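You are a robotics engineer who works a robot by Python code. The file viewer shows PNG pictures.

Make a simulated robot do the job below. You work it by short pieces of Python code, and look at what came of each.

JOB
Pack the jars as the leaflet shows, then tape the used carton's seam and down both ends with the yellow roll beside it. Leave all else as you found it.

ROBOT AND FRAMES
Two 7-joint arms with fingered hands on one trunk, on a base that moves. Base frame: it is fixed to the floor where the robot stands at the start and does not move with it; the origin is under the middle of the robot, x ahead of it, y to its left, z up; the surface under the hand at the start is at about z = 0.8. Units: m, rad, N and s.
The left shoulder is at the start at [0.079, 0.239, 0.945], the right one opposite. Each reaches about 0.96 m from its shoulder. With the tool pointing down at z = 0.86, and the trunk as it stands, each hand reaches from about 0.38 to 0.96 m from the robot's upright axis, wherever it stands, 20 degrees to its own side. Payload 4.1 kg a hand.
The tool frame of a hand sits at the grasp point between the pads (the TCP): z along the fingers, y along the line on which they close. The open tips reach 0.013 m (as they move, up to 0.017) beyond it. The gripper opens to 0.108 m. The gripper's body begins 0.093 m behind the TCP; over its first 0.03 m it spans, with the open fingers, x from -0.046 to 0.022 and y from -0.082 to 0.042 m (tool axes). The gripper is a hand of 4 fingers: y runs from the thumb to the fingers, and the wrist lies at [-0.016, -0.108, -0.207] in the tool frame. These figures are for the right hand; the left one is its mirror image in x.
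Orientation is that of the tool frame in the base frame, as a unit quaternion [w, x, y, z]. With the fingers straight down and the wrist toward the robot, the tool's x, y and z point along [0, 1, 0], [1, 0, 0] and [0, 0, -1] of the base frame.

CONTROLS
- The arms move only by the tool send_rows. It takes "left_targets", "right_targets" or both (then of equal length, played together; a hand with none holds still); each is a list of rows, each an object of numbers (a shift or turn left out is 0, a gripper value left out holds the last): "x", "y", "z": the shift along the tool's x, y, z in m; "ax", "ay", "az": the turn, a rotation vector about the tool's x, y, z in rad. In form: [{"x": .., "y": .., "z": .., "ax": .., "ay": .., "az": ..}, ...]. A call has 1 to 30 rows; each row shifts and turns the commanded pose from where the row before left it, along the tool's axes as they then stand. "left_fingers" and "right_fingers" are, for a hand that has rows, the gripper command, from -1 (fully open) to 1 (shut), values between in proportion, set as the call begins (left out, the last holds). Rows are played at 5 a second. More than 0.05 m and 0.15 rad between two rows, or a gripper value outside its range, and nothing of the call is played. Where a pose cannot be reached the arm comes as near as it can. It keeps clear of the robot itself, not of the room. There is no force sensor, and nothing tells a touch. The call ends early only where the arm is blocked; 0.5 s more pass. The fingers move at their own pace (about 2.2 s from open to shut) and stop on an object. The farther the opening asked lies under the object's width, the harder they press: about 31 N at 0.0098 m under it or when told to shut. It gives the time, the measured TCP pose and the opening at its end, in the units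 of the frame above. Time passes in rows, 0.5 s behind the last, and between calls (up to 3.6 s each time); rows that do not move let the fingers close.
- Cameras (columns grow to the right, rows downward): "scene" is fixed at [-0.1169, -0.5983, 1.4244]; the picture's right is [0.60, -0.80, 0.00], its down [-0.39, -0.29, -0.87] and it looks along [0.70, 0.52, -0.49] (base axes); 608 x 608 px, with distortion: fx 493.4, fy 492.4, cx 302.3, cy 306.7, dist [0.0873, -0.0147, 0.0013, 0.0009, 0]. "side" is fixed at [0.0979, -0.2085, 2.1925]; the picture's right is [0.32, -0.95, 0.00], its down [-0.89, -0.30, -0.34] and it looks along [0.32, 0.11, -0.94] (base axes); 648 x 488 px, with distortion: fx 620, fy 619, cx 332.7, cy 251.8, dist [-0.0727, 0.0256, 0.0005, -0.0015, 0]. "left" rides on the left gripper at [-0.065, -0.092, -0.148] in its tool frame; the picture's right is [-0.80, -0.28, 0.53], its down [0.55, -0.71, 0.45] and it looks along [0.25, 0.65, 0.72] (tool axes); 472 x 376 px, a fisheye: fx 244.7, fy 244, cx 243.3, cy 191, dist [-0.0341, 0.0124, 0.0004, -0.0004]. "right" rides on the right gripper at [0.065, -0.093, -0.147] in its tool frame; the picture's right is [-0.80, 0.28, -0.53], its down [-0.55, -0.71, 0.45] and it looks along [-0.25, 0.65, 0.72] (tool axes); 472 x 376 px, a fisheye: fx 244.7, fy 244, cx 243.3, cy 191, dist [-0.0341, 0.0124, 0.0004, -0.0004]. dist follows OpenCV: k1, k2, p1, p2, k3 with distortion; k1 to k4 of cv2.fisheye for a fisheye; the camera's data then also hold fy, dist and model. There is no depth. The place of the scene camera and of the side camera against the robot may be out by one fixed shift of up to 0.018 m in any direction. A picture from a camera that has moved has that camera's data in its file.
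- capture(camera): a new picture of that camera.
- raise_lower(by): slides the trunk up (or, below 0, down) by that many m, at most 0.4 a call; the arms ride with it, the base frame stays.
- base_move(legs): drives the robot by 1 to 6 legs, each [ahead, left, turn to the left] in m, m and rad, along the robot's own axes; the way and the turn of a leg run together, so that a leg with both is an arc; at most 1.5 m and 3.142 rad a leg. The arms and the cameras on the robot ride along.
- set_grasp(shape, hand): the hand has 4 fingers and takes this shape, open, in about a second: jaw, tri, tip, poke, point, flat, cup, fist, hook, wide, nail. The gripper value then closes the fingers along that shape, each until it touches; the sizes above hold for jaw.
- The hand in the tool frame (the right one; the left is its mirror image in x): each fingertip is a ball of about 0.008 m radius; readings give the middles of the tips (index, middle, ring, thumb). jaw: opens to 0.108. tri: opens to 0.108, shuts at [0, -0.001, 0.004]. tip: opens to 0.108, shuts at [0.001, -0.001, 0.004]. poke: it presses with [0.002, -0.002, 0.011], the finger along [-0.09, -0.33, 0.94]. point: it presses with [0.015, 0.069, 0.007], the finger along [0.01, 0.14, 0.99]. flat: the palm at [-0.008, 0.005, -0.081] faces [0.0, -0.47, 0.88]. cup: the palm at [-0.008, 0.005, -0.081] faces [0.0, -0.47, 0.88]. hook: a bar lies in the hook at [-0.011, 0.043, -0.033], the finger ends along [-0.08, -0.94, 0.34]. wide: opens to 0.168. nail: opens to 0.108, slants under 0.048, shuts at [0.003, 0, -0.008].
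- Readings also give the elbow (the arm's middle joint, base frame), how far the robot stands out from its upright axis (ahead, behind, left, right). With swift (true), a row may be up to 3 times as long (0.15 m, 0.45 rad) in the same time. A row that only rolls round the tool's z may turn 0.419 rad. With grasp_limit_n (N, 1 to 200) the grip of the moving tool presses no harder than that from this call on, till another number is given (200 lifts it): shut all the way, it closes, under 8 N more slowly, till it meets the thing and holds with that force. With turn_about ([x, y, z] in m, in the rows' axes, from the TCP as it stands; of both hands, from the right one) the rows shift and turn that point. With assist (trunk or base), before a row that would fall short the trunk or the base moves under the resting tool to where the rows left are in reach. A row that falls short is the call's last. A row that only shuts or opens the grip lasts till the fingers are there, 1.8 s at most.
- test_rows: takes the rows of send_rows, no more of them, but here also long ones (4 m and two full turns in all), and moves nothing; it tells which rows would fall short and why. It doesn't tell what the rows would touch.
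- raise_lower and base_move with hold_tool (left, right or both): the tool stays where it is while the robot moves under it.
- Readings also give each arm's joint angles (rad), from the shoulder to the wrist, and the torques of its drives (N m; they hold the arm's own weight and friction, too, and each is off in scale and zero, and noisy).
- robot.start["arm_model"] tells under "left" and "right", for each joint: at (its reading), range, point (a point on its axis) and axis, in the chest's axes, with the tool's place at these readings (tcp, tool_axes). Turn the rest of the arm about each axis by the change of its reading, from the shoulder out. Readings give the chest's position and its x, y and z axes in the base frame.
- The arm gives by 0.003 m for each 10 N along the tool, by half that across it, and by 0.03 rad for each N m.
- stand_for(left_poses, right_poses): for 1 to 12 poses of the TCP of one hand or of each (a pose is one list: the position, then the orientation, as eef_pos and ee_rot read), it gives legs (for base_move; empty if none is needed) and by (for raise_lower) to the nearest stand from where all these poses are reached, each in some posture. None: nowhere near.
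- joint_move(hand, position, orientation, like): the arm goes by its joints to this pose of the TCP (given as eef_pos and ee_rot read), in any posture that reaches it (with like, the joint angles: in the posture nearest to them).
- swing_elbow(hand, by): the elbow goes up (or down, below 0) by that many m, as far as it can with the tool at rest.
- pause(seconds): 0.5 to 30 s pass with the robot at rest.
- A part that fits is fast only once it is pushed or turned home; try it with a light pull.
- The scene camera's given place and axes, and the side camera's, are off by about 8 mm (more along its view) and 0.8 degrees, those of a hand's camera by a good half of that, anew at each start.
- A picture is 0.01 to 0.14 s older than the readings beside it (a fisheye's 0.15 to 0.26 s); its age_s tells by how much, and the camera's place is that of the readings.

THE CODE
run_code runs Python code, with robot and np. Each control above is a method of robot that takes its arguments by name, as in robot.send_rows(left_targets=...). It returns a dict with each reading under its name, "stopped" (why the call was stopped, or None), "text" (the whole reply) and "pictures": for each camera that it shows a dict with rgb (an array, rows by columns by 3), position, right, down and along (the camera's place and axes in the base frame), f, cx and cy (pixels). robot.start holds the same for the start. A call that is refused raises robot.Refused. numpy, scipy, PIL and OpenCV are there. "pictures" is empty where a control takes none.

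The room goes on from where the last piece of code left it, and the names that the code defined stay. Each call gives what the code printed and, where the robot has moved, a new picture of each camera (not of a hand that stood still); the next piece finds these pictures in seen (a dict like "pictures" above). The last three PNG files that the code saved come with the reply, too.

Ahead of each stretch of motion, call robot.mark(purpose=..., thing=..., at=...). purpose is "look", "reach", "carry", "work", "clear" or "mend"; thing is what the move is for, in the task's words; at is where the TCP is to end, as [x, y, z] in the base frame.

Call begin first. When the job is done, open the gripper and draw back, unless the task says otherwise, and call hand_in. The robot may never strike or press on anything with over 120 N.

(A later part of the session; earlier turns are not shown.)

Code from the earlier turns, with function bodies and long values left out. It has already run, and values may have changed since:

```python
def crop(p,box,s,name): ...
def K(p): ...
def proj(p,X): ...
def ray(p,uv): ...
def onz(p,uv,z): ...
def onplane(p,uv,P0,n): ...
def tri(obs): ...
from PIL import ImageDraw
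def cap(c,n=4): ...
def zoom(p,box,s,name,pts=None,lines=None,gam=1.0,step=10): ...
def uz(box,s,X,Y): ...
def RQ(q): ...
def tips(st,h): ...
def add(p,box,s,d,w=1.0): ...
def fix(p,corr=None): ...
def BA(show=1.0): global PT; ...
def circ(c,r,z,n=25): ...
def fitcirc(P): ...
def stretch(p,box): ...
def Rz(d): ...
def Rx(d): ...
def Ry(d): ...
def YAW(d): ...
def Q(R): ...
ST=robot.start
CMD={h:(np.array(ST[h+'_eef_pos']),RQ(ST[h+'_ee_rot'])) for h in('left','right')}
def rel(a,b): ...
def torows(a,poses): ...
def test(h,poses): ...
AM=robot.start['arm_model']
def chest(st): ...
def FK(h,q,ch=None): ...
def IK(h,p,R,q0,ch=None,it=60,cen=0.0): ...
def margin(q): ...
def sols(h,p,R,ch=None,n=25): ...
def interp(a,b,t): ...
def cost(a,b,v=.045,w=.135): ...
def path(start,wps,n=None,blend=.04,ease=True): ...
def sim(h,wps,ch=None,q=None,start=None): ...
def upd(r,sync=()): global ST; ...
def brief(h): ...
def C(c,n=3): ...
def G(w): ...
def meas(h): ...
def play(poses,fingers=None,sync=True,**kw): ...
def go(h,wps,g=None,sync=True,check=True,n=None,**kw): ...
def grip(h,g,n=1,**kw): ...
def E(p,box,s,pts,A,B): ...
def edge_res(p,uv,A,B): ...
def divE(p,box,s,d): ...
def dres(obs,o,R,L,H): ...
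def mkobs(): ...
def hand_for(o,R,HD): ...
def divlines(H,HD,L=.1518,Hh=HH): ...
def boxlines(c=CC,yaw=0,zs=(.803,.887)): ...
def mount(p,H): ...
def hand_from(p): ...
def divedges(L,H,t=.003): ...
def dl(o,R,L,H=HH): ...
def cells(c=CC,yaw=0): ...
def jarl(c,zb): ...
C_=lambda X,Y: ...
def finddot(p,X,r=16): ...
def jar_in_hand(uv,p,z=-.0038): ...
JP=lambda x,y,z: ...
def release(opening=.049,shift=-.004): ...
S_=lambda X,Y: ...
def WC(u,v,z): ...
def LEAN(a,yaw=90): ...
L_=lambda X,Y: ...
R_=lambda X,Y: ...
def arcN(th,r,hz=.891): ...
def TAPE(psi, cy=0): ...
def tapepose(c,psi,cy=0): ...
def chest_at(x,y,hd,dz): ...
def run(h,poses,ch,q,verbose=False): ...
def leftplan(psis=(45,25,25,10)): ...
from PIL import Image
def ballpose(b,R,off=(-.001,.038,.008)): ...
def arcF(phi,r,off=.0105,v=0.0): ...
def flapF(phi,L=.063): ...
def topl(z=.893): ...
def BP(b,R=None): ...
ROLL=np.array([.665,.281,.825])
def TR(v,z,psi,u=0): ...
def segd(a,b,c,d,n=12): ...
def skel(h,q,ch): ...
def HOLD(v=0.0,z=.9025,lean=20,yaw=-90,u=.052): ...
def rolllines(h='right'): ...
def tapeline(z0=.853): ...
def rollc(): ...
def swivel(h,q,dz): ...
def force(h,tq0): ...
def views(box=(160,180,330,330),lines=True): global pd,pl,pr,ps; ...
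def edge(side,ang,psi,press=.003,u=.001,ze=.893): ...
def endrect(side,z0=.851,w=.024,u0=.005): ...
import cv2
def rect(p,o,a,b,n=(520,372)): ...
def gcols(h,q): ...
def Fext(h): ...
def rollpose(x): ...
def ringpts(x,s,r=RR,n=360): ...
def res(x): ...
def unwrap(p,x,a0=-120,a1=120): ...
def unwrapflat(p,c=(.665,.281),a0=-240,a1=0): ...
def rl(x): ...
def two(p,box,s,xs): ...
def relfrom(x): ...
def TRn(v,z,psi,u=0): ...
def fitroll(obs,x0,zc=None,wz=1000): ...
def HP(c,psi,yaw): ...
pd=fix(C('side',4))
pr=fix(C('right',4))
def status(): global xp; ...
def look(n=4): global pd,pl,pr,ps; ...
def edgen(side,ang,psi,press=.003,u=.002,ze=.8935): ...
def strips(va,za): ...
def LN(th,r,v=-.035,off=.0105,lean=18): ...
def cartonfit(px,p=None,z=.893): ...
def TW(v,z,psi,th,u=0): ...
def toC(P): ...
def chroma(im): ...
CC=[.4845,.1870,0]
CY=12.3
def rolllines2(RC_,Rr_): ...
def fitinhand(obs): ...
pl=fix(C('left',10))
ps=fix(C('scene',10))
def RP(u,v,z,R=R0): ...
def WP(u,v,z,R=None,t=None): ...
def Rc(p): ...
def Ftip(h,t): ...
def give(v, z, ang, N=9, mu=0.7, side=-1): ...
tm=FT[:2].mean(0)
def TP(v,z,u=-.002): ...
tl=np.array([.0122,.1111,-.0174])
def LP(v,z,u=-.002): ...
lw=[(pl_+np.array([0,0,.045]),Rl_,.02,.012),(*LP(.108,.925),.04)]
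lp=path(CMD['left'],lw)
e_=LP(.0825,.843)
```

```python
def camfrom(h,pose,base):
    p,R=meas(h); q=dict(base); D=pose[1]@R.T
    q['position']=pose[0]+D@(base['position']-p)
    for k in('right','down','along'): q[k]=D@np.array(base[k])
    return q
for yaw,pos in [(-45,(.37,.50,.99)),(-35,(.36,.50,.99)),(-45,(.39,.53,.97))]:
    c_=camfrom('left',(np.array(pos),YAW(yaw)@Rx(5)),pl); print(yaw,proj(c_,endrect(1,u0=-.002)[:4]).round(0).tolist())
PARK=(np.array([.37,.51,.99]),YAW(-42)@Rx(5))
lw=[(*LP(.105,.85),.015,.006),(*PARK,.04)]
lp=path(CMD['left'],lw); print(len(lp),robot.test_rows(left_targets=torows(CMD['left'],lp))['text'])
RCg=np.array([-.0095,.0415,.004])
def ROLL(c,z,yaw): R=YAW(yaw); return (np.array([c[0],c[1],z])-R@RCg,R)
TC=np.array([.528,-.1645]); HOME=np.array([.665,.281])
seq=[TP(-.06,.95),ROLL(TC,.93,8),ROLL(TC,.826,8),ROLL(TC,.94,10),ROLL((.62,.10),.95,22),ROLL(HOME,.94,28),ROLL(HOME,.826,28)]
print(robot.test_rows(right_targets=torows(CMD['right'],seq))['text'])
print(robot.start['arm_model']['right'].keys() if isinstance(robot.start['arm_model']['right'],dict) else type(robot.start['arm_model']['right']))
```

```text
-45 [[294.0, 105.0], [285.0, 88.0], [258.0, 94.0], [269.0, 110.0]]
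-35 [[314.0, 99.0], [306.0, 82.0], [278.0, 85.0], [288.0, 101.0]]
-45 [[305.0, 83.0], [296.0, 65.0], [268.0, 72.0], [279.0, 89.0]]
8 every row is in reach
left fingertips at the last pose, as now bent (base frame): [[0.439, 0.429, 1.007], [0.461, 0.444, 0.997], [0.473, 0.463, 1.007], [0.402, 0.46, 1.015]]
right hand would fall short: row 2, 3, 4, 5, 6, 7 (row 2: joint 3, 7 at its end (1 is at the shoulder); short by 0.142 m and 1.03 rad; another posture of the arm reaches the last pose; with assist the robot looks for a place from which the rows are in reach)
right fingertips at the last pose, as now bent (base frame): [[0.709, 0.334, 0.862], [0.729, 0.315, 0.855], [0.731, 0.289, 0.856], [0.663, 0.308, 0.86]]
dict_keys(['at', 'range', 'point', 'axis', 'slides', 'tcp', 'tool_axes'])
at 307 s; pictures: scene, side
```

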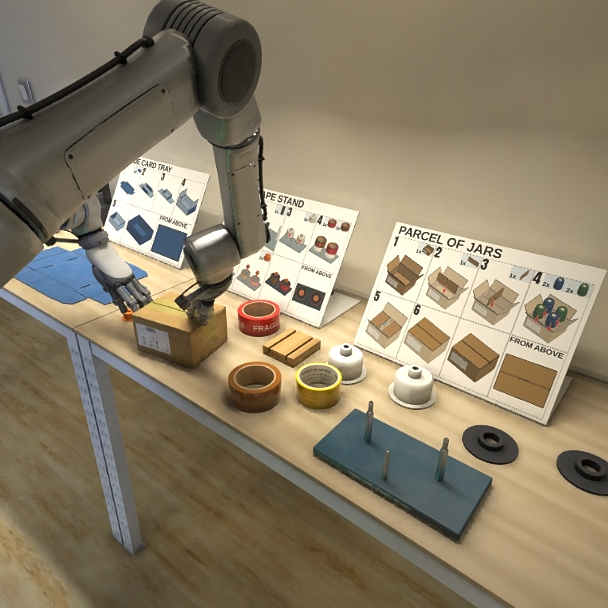

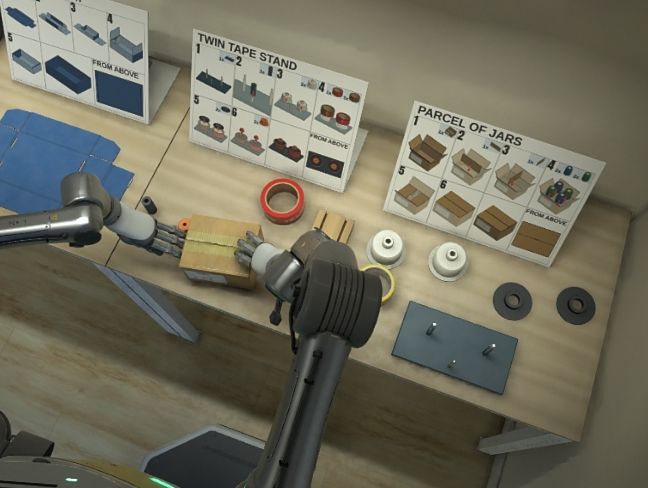

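```python
print(AM['right']['range']); print(ST['right_joint angles'], chest(ST)[0])
import re
def trial(seq,**kw):
    t=robot.test_rows(right_targets=torows(CMD['right'],seq),**kw)['text']; return t.split('\n')[0][:330]
for yp,yh in [(100,100),(85,75),(70,62),(55,55),(40,45),(25,35),(8,28)]:
    seq=[TP(-.06,.95),ROLL((.53,-.06),.97,100),ROLL(TC,.93,yp),ROLL(TC,.826,yp),ROLL(TC,.94,yp),ROLL((.62,.10),.95,(yp+2*yh)/3),ROLL(HOME,.94,yh),ROLL(HOME,.826,yh)]
    print(yp,yh,trial(seq))
```

```text
[[-1.15192, 2.96706], [-0.40143, 2.56563], [-2.56563, 2.56563], [0.03491, 2.51327], [-2.86234, 2.86234], [-2.00713, 2.00713], [-3.00197, 3.00197]]
[2.054, 0.456, -2.569, 1.676, -1.138, -0.07, 2.878] [-0.1298  0.08    1.2173]
100 100 right hand would fall short: row 7, 8 (row 7: joint 3 at its end (1 is at the shoulder); short by 0.145 m and 0.0 rad; no clear posture reaches the last pose from here; it does with the base 0.2 m ahead and 0.0 to the left; with assist the robot looks for a place from which the rows are in reach)
85 75 right hand would fall short: row 7, 8 (row 7: the arm is stretched; short by 0.032 m and 0.017 rad; no clear posture reaches the last pose from here; it does with the base 0.1 m ahead and 0.0 to the left; with assist the robot looks for a place from which the rows are in reach)
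70 62 right hand would fall short: row 8 (row 8: joint 3 at its end (1 is at the shoulder); short by 0.047 m and 0.0 rad; the last pose is in reach with the trunk moved by -0.05 m; with assist the robot looks for a place from which the rows are in reach)
55 55 every row is in reach
40 45 every row is in reach
25 35 right hand would fall short: row 3, 4 (row 3: joint 3, 7 at its end (1 is at the shoulder); short by 0.004 m and 0.052 rad; another posture of the arm reaches the last pose; with assist the robot looks for a place from which the rows are in reach)
8 28 right hand would fall short: row 3, 4, 5, 6, 7 (row 3: joint 3, 7 at its end (1 is at the shoulder); short by 0.019 m and 0.384 rad; another posture of the arm reaches the last pose; with assist the robot looks for a place from which the rows are in reach)
at 307 s; pictures: scene, side
```

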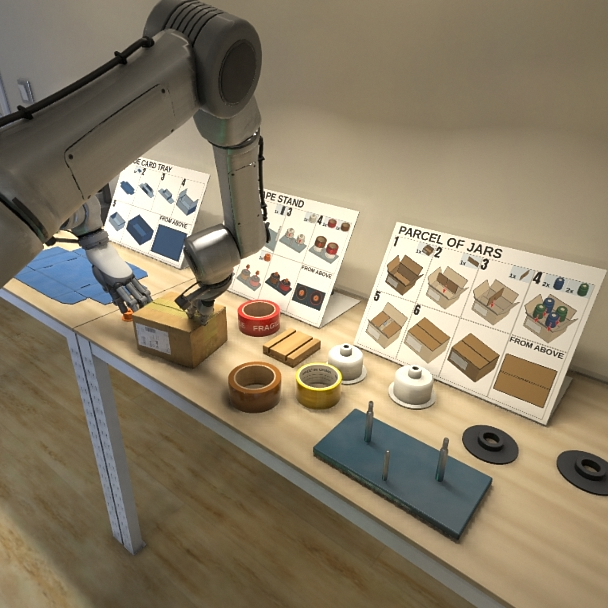

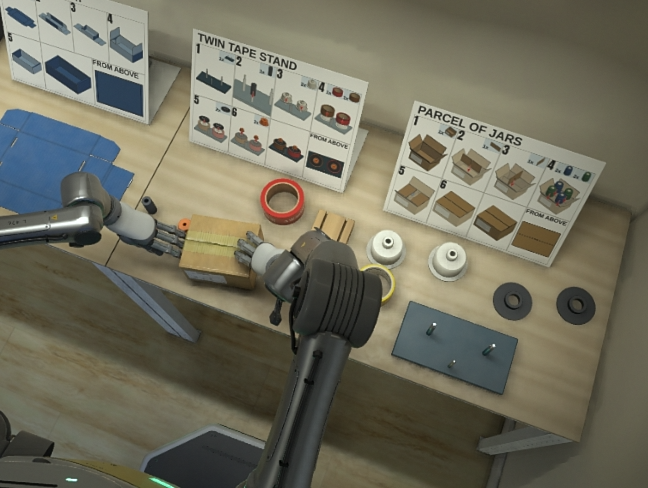

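```python
MID=ROLL((.53,-.07),.965,85)
seq=[TP(-.06,.93),MID,ROLL(TC,.90,52),ROLL(TC,.826,52),ROLL(TC,.93,52),ROLL((.62,.10),.95,54),ROLL(HOME,.93,55),ROLL(HOME,.826,55)]
t_=trial(seq); print(t_); assert 'short' not in t_
rp=[CMD['right']]*2+path(CMD['right'],[(*TP(-.056,.935),.02,.015),(*MID,.04)])
print(len(rp),len(lp))
robot.mark(purpose='clear',thing='taped carton',at=[float(x) for x in MID[0]])
play({'left':lp,'right':rp},sync=False)
r_=upd(robot.set_grasp(shape='jaw',hand='right'))
look(6)
zoom(pl,(200,30,360,170),7,'a.png',gam=.7)
zoom(ps,(120,270,260,380),7,'b.png',gam=.8)
zoom(pd,(130,170,310,310),5,'c.png',gam=.8,lines=[topl(.8945)])
```

```text
every row is in reach
9 8
left t 310.1 pos [0.3705, 0.5095, 0.9893] err mm [ 0.5 -0.5 -0.7] rot err deg [ 0.1 -0.3  0.2] w 0.1036 q [0.913, 1.833, -1.124, 2.204, 1.754, -0.674, -0.159] elbow [0.0015, 0.6796, 1.3188] stopped None
right t 310.1 pos [0.5162, -0.11, 0.9691] err mm [-0.7  0.5  0.1] rot err deg [ 0.1 -0.   0.3] w 0.0 q [1.496, 1.065, -1.796, 1.391, -0.592, 0.846, 1.773] elbow [0.2538, -0.4011, 1.2749] stopped None
at 311 s; pictures: scene, right, left, side, a.png, b.png, c.png
```

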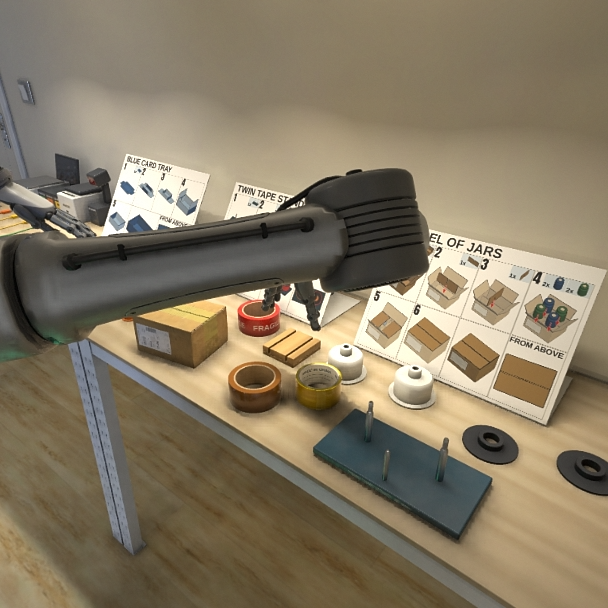

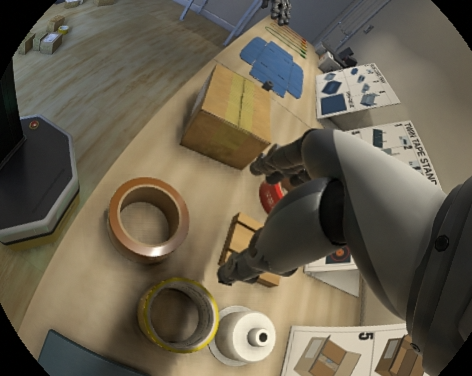

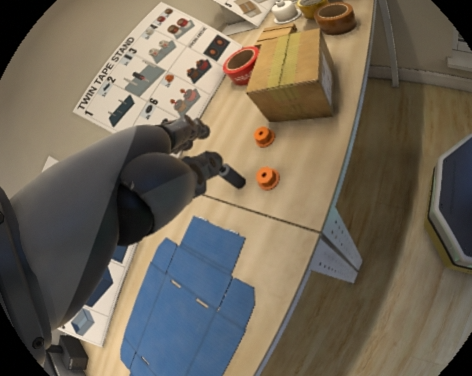

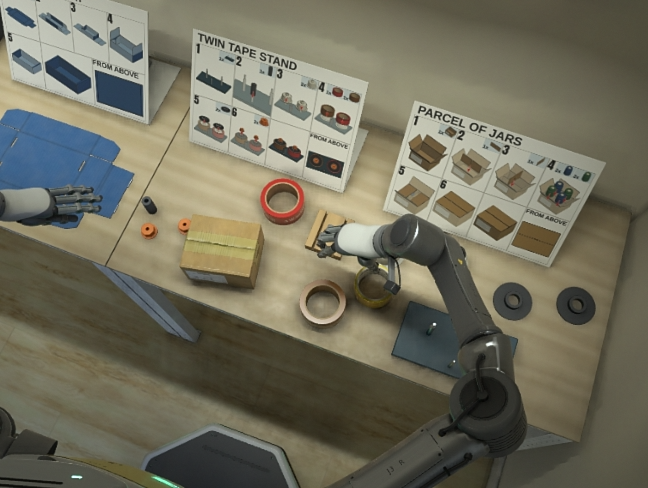

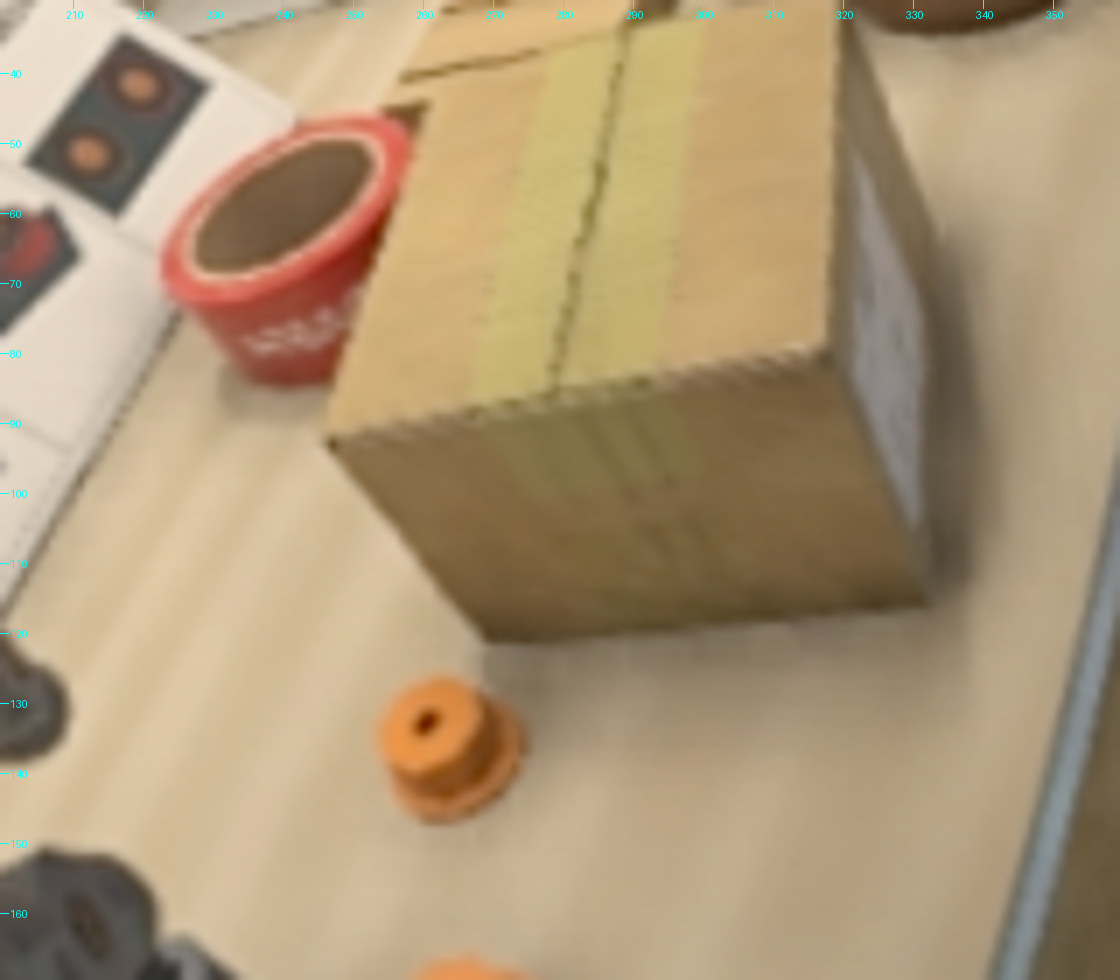

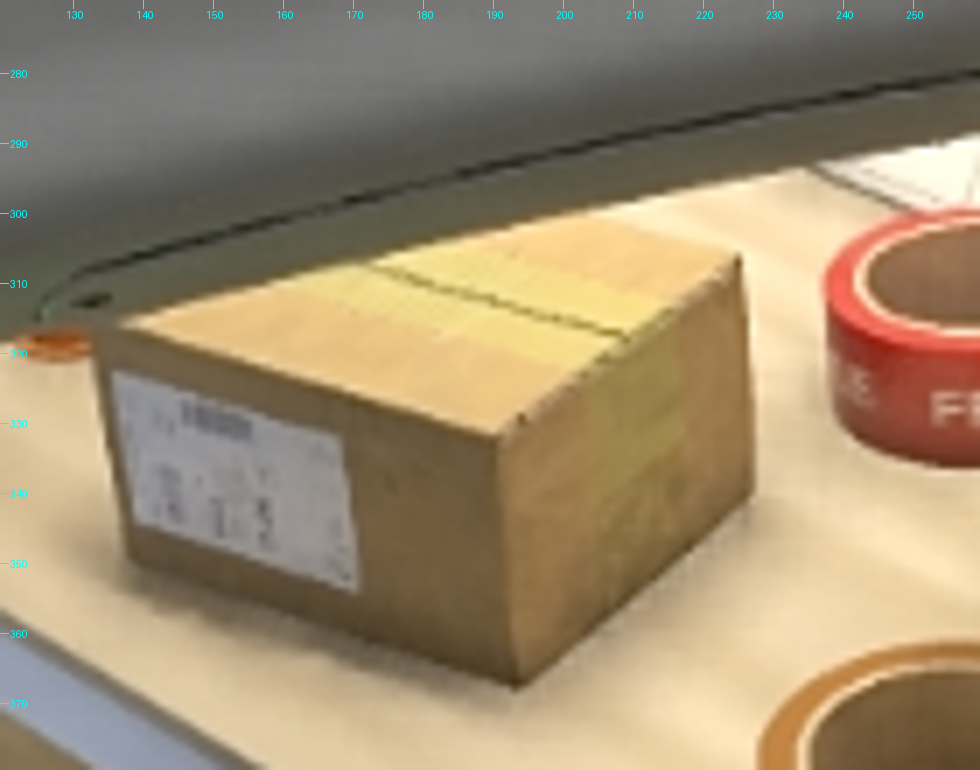

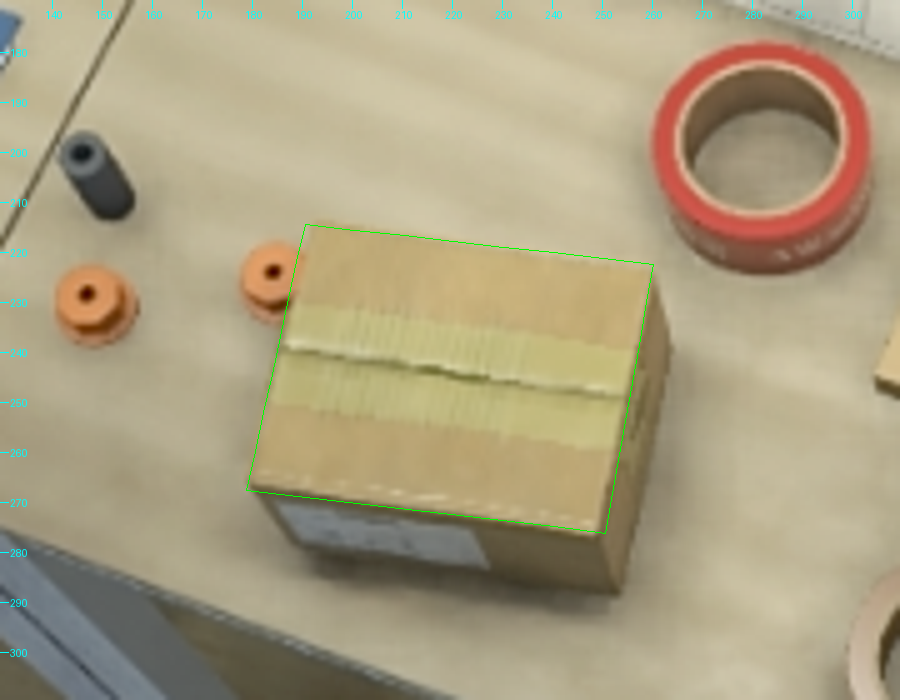

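```python
look(12)
def rectwall(cam,side,vw,s=5):
    us=np.arange(-.075,.075,.001/s*1.0); zs=np.arange(.900,.795,-.001/s*1.0)
    U,Z=np.meshgrid(us,zs); Pw=(Rz(CY)@np.stack([U.ravel(),np.full(U.size,vw),Z.ravel()])).T+np.array([CC[0],CC[1],0])
    uv=proj(cam,Pw).astype(np.float32); im=cv2.remap(cam['rgb'],uv[:,0].reshape(U.shape),uv[:,1].reshape(U.shape),cv2.INTER_CUBIC).astype(float)
    g=im[...,1]/(im[...,0]+1); med=np.median(g[100:450,100:650]); gi=np.clip((g-med+.04)/.16,0,1)*255
    out=np.concatenate([np.clip(255*(im/255)**.7,0,255),np.repeat(gi[...,None],3,2)],1).astype(np.uint8)
    I=Image.fromarray(out); d=ImageDraw.Draw(I)
    for z in np.arange(.80,.901,.01):
        y=(.900-z)*1000*s; d.line([740,y,765,y],fill=(255,0,0)); d.text((768,y-5),'%.2f'%z,fill=(255,0,0))
    return I
rectwall(pl,1,.081).save('a.png'); rectwall(ps,-1,-.078).save('b.png'); rectwall(pr,-1,-.078).save('c.png')
```

```text
at 311 s; pictures: a.png, b.png, c.png
```

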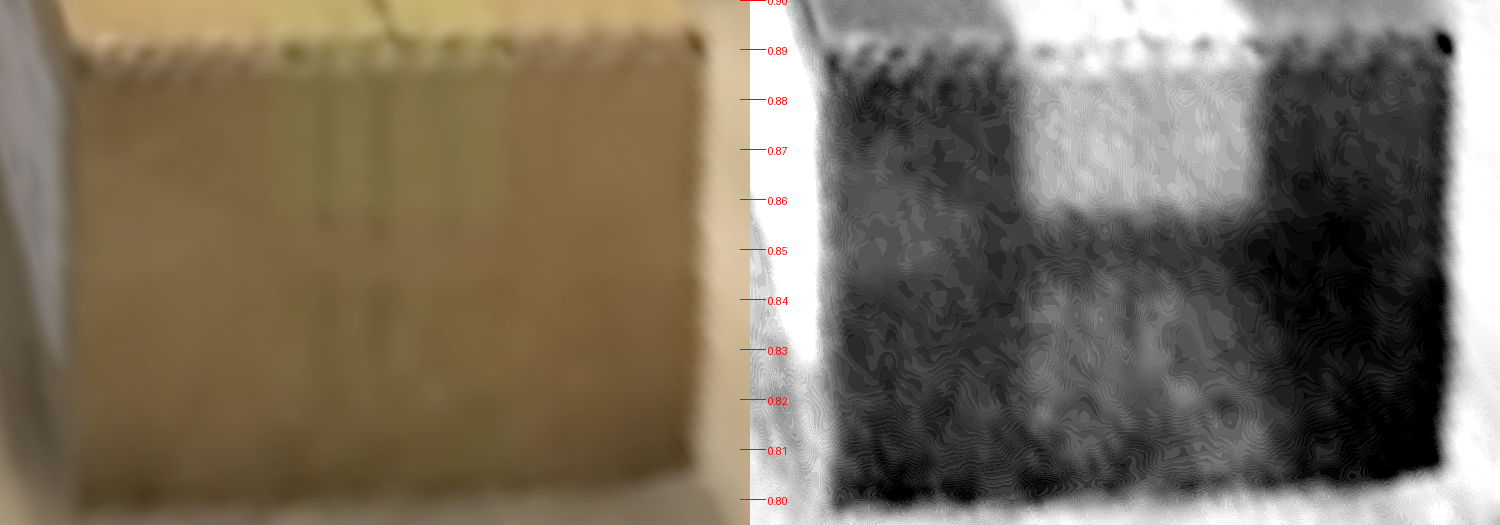

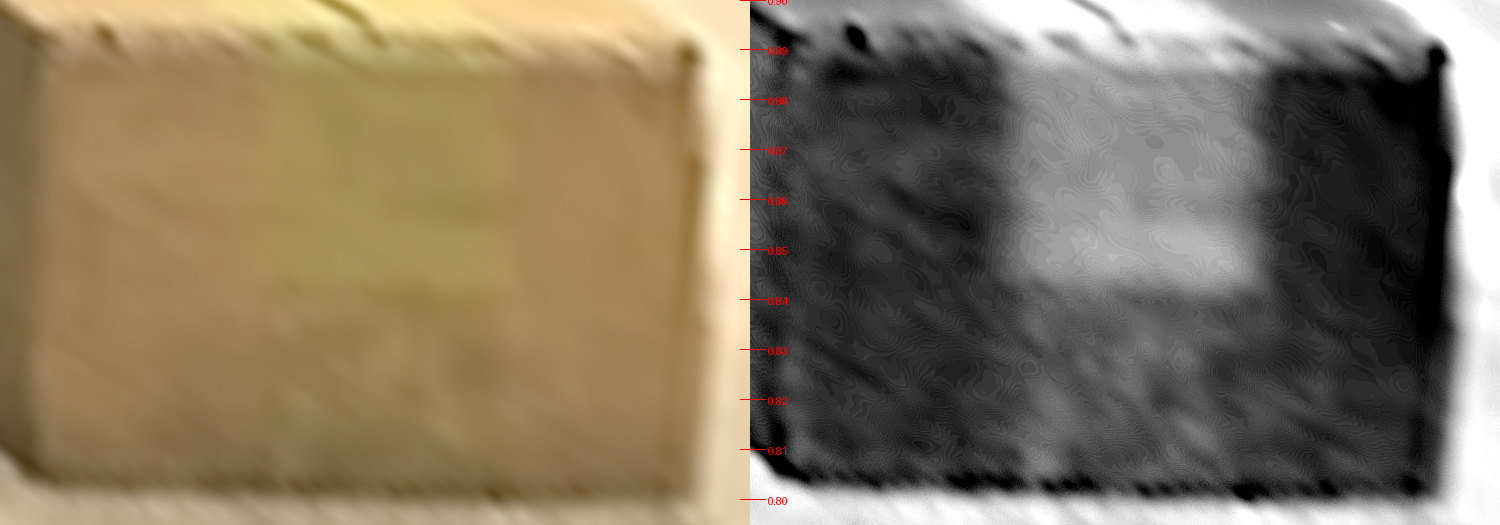

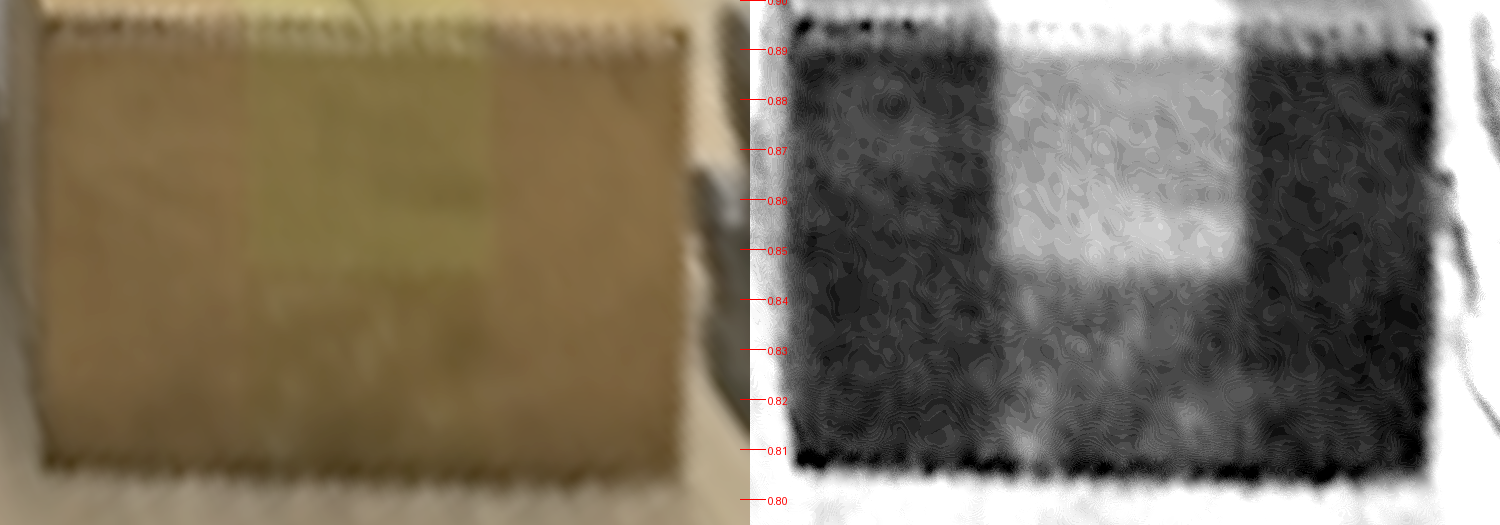

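```python
zoom(pr,(125,262,235,372),8,'a.png',lines=[circ(TC,.045,.849),circ(TC,.038,.849)])
g_=ROLL(TC,.825,52)
robot.mark(purpose='reach',thing='yellow roll',at=[float(x) for x in g_[0]])
go('right',[(*ROLL(TC,.895,52),.022,.015),(*g_,.018)],g=G(.034),sync=True)
look(3)
zoom(ps,(270,335,370,425),9,'b.png',lines=[circ(TC,.045,.849)],pts=tips(ST,'right'))
zoom(pr,(170,110,350,310),4,'c.png',lines=[circ(TC,.045,.849)])
```

```text
right t 314.0 pos [0.494, -0.1932, 0.8292] err mm [-1.  -1.8  0.2] rot err deg [-0.1  0.1 -0.1] w 0.0341 q [1.3, 1.183, -1.922, 1.545, -0.675, 0.295, 2.1] elbow [0.2096, -0.4444, 1.2264] stopped None
at 314 s; pictures: scene, right, side, a.png, b.png, c.png
```

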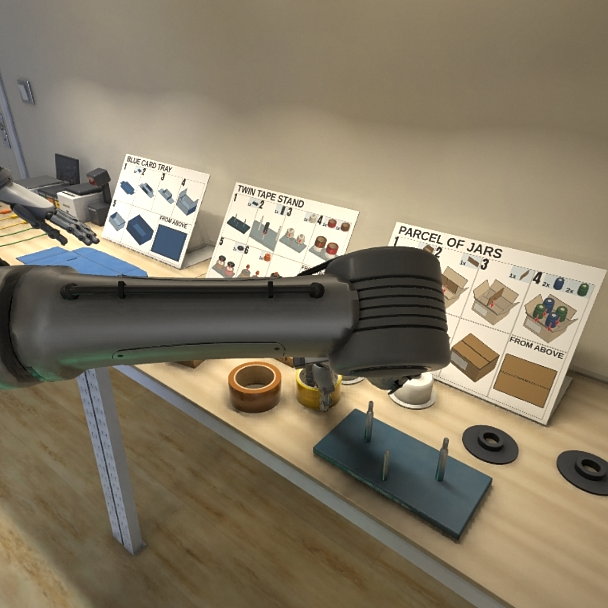

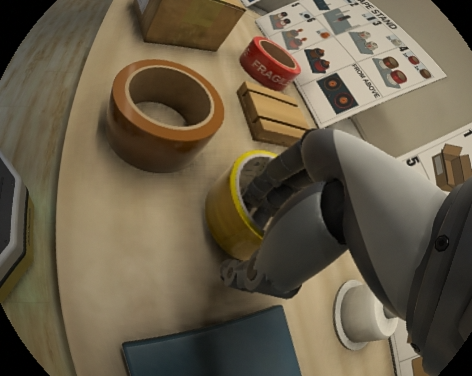

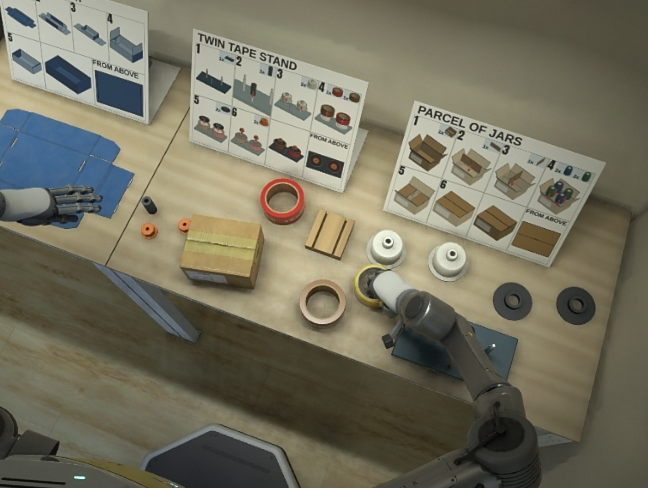

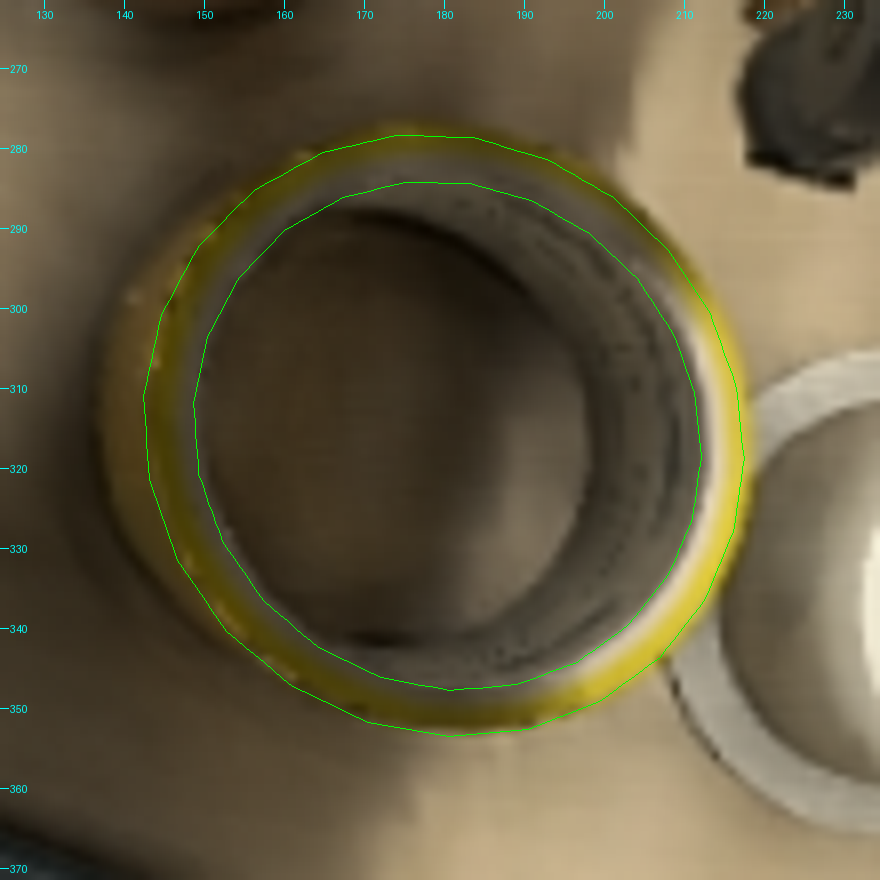

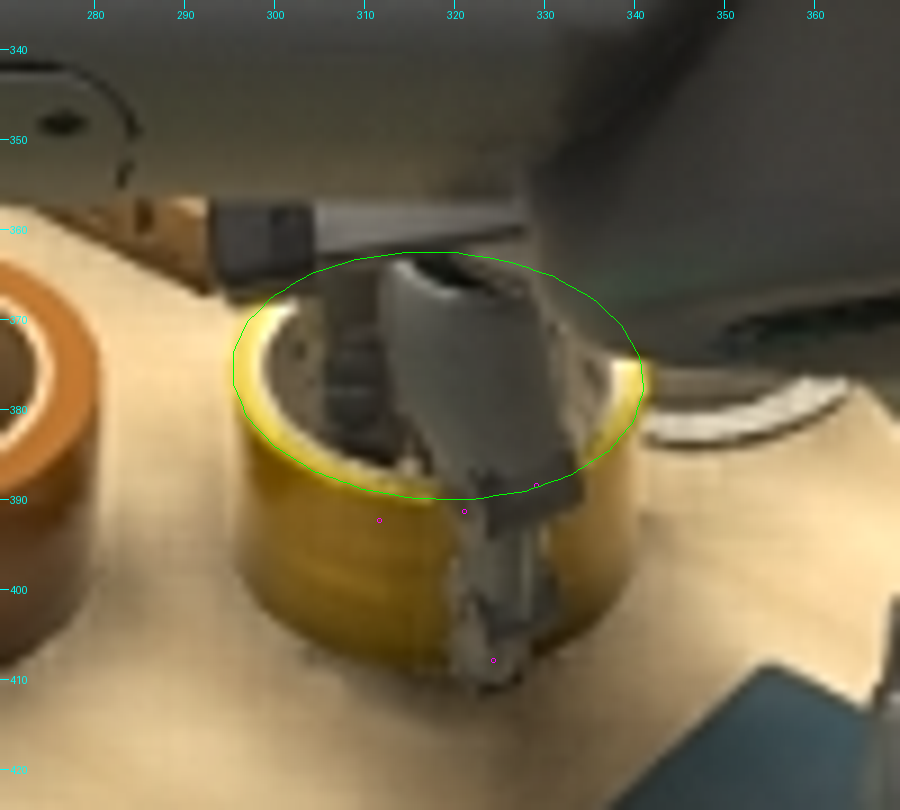

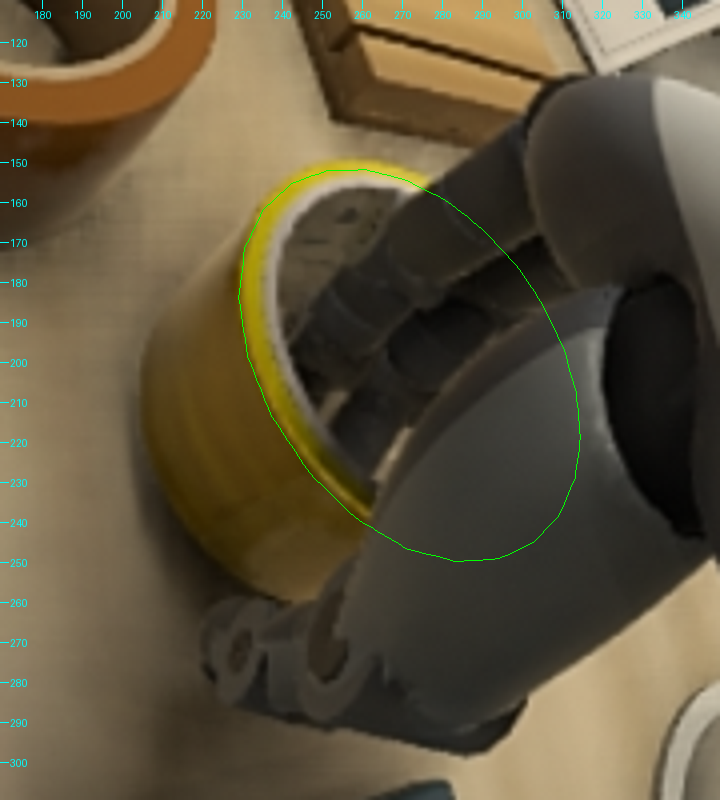

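```python
grip('right',1)
look(3)
L_=rolllines2(RCg,np.eye(3))
zoom(ps,(270,335,370,425),9,'b.png',lines=L_)
zoom(pr,(170,110,350,310),4,'c.png',lines=L_)
zoom(pd,(345,250,415,320),11,'a.png',lines=L_)
```

```text
right t 315.9 pos [0.494, -0.1931, 0.8293] err mm [-1.  -1.7  0.3] rot err deg [-0.1  0.1 -0.1] w 0.002 q [1.3, 1.183, -1.92, 1.545, -0.675, 0.295, 2.098] elbow [0.2077, -0.4481, 1.2266] stopped None
[[0.0082, 0.0087, 0.004], [-0.0105, 0.0066, 0.0033], [-0.0272, 0.0106, -0.0007], [0.001, -0.0109, 0.0027]]
at 316 s; pictures: scene, right, side, b.png, c.png, a.png
```

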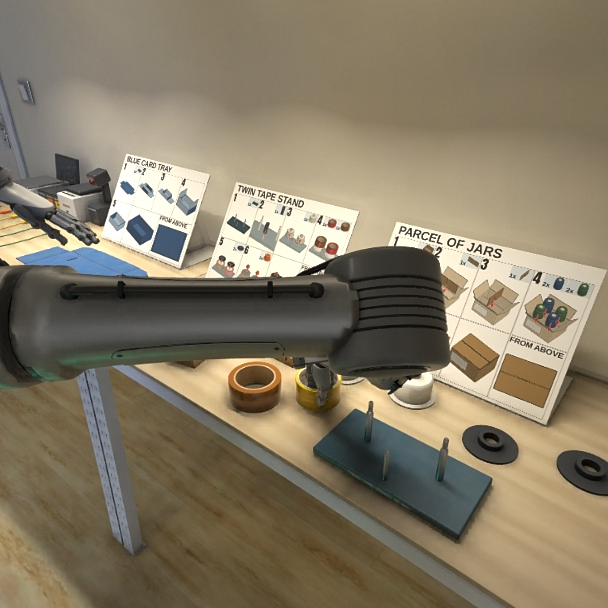

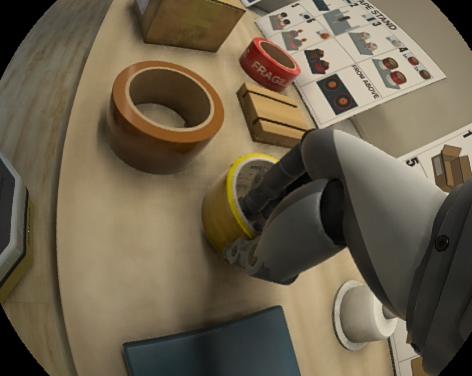

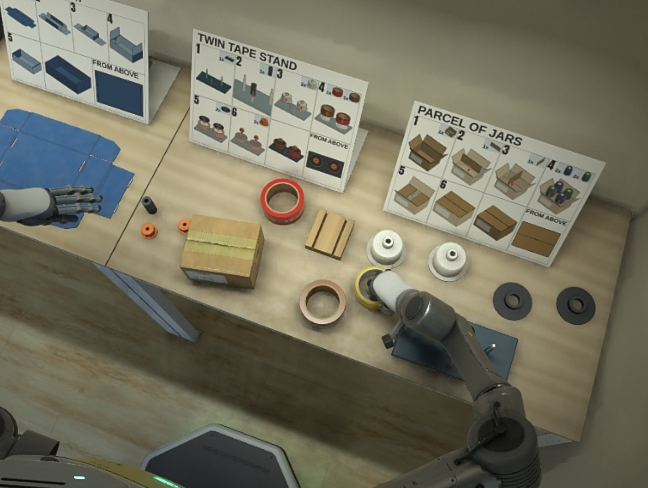

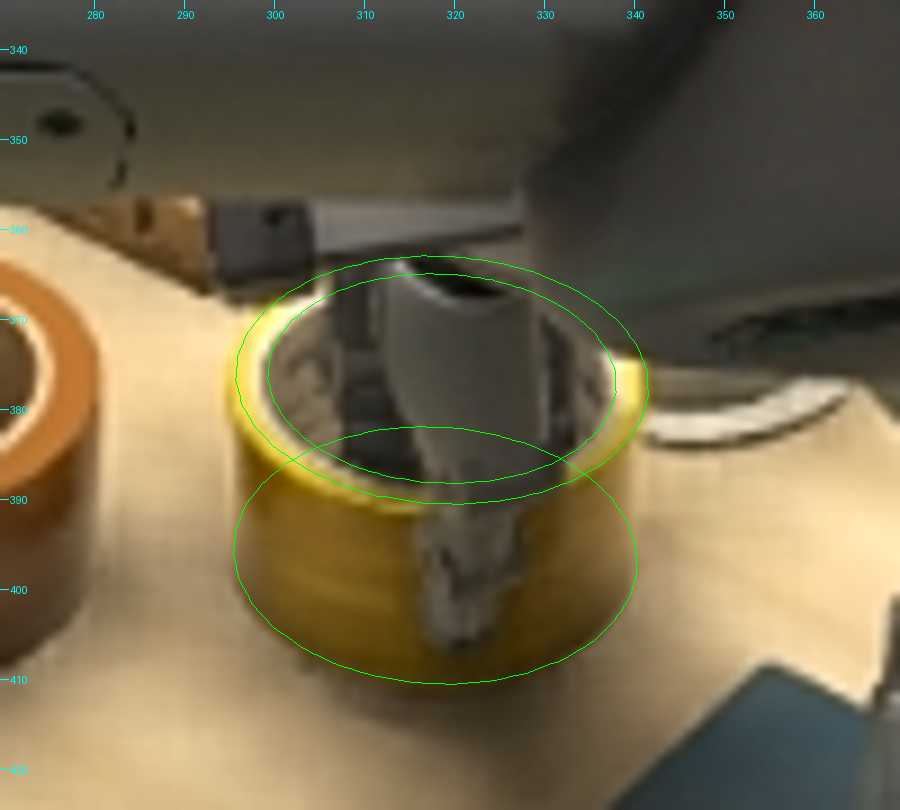

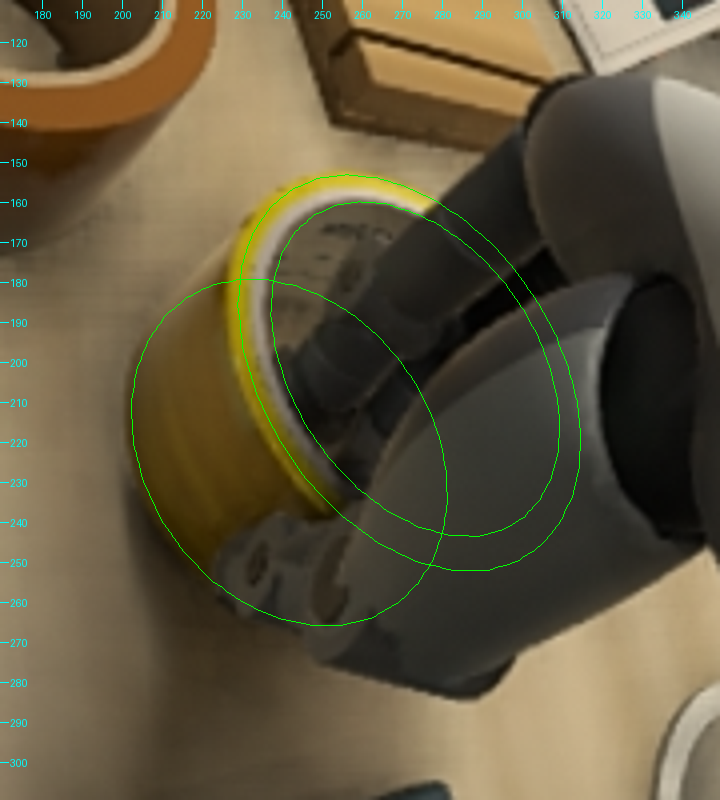

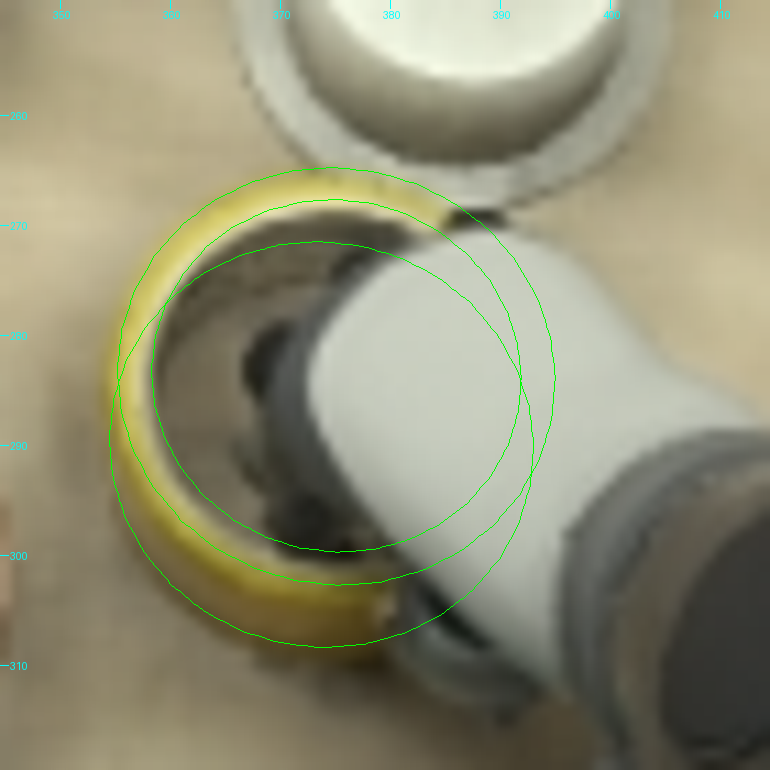

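```python
h_=ROLL(HOME,.8255,55)
robot.mark(purpose='carry',thing='yellow roll',at=[float(x) for x in h_[0]])
go('right',[(*ROLL(TC,.935,52),.03,.035),(*ROLL((.615,.10),.945,54),.045,.08),(*ROLL(HOME,.925,55),.04,.03),(*ROLL(HOME,.85,55),.025,.005),(*h_,.012)],sync=False)
look(3); print(Fext('right'),ST['right_fingertips'])
L_=[circ(HOME,.045,.849),circ(HOME,.045,.801)]
zoom(pr,(150,90,350,310),4,'c.png',lines=L_)
zoom(pd,(160,130,310,290),6,'a.png',lines=L_)
zoom(pl,(130,20,330,170),5,'b.png',lines=L_)
```

```text
right t 320.6 pos [0.6363, 0.2534, 0.8283] err mm [ 2.9  0.9 -1.2] rot err deg [-0.2 -0.2 -0. ] w 0.0019 q [1.494, -0.066, -2.52, 0.291, 0.145, 0.611, 2.251] elbow [0.3056, -0.0253, 1.1263] stopped None
[-0.  -0.3  3.1] [[0.0082, 0.0087, 0.004], [-0.0102, 0.0069, 0.0038], [-0.0272, 0.0106, -0.0007], [0.001, -0.0109, 0.0027]]
at 321 s; pictures: scene, right, side, c.png, a.png, b.png
```

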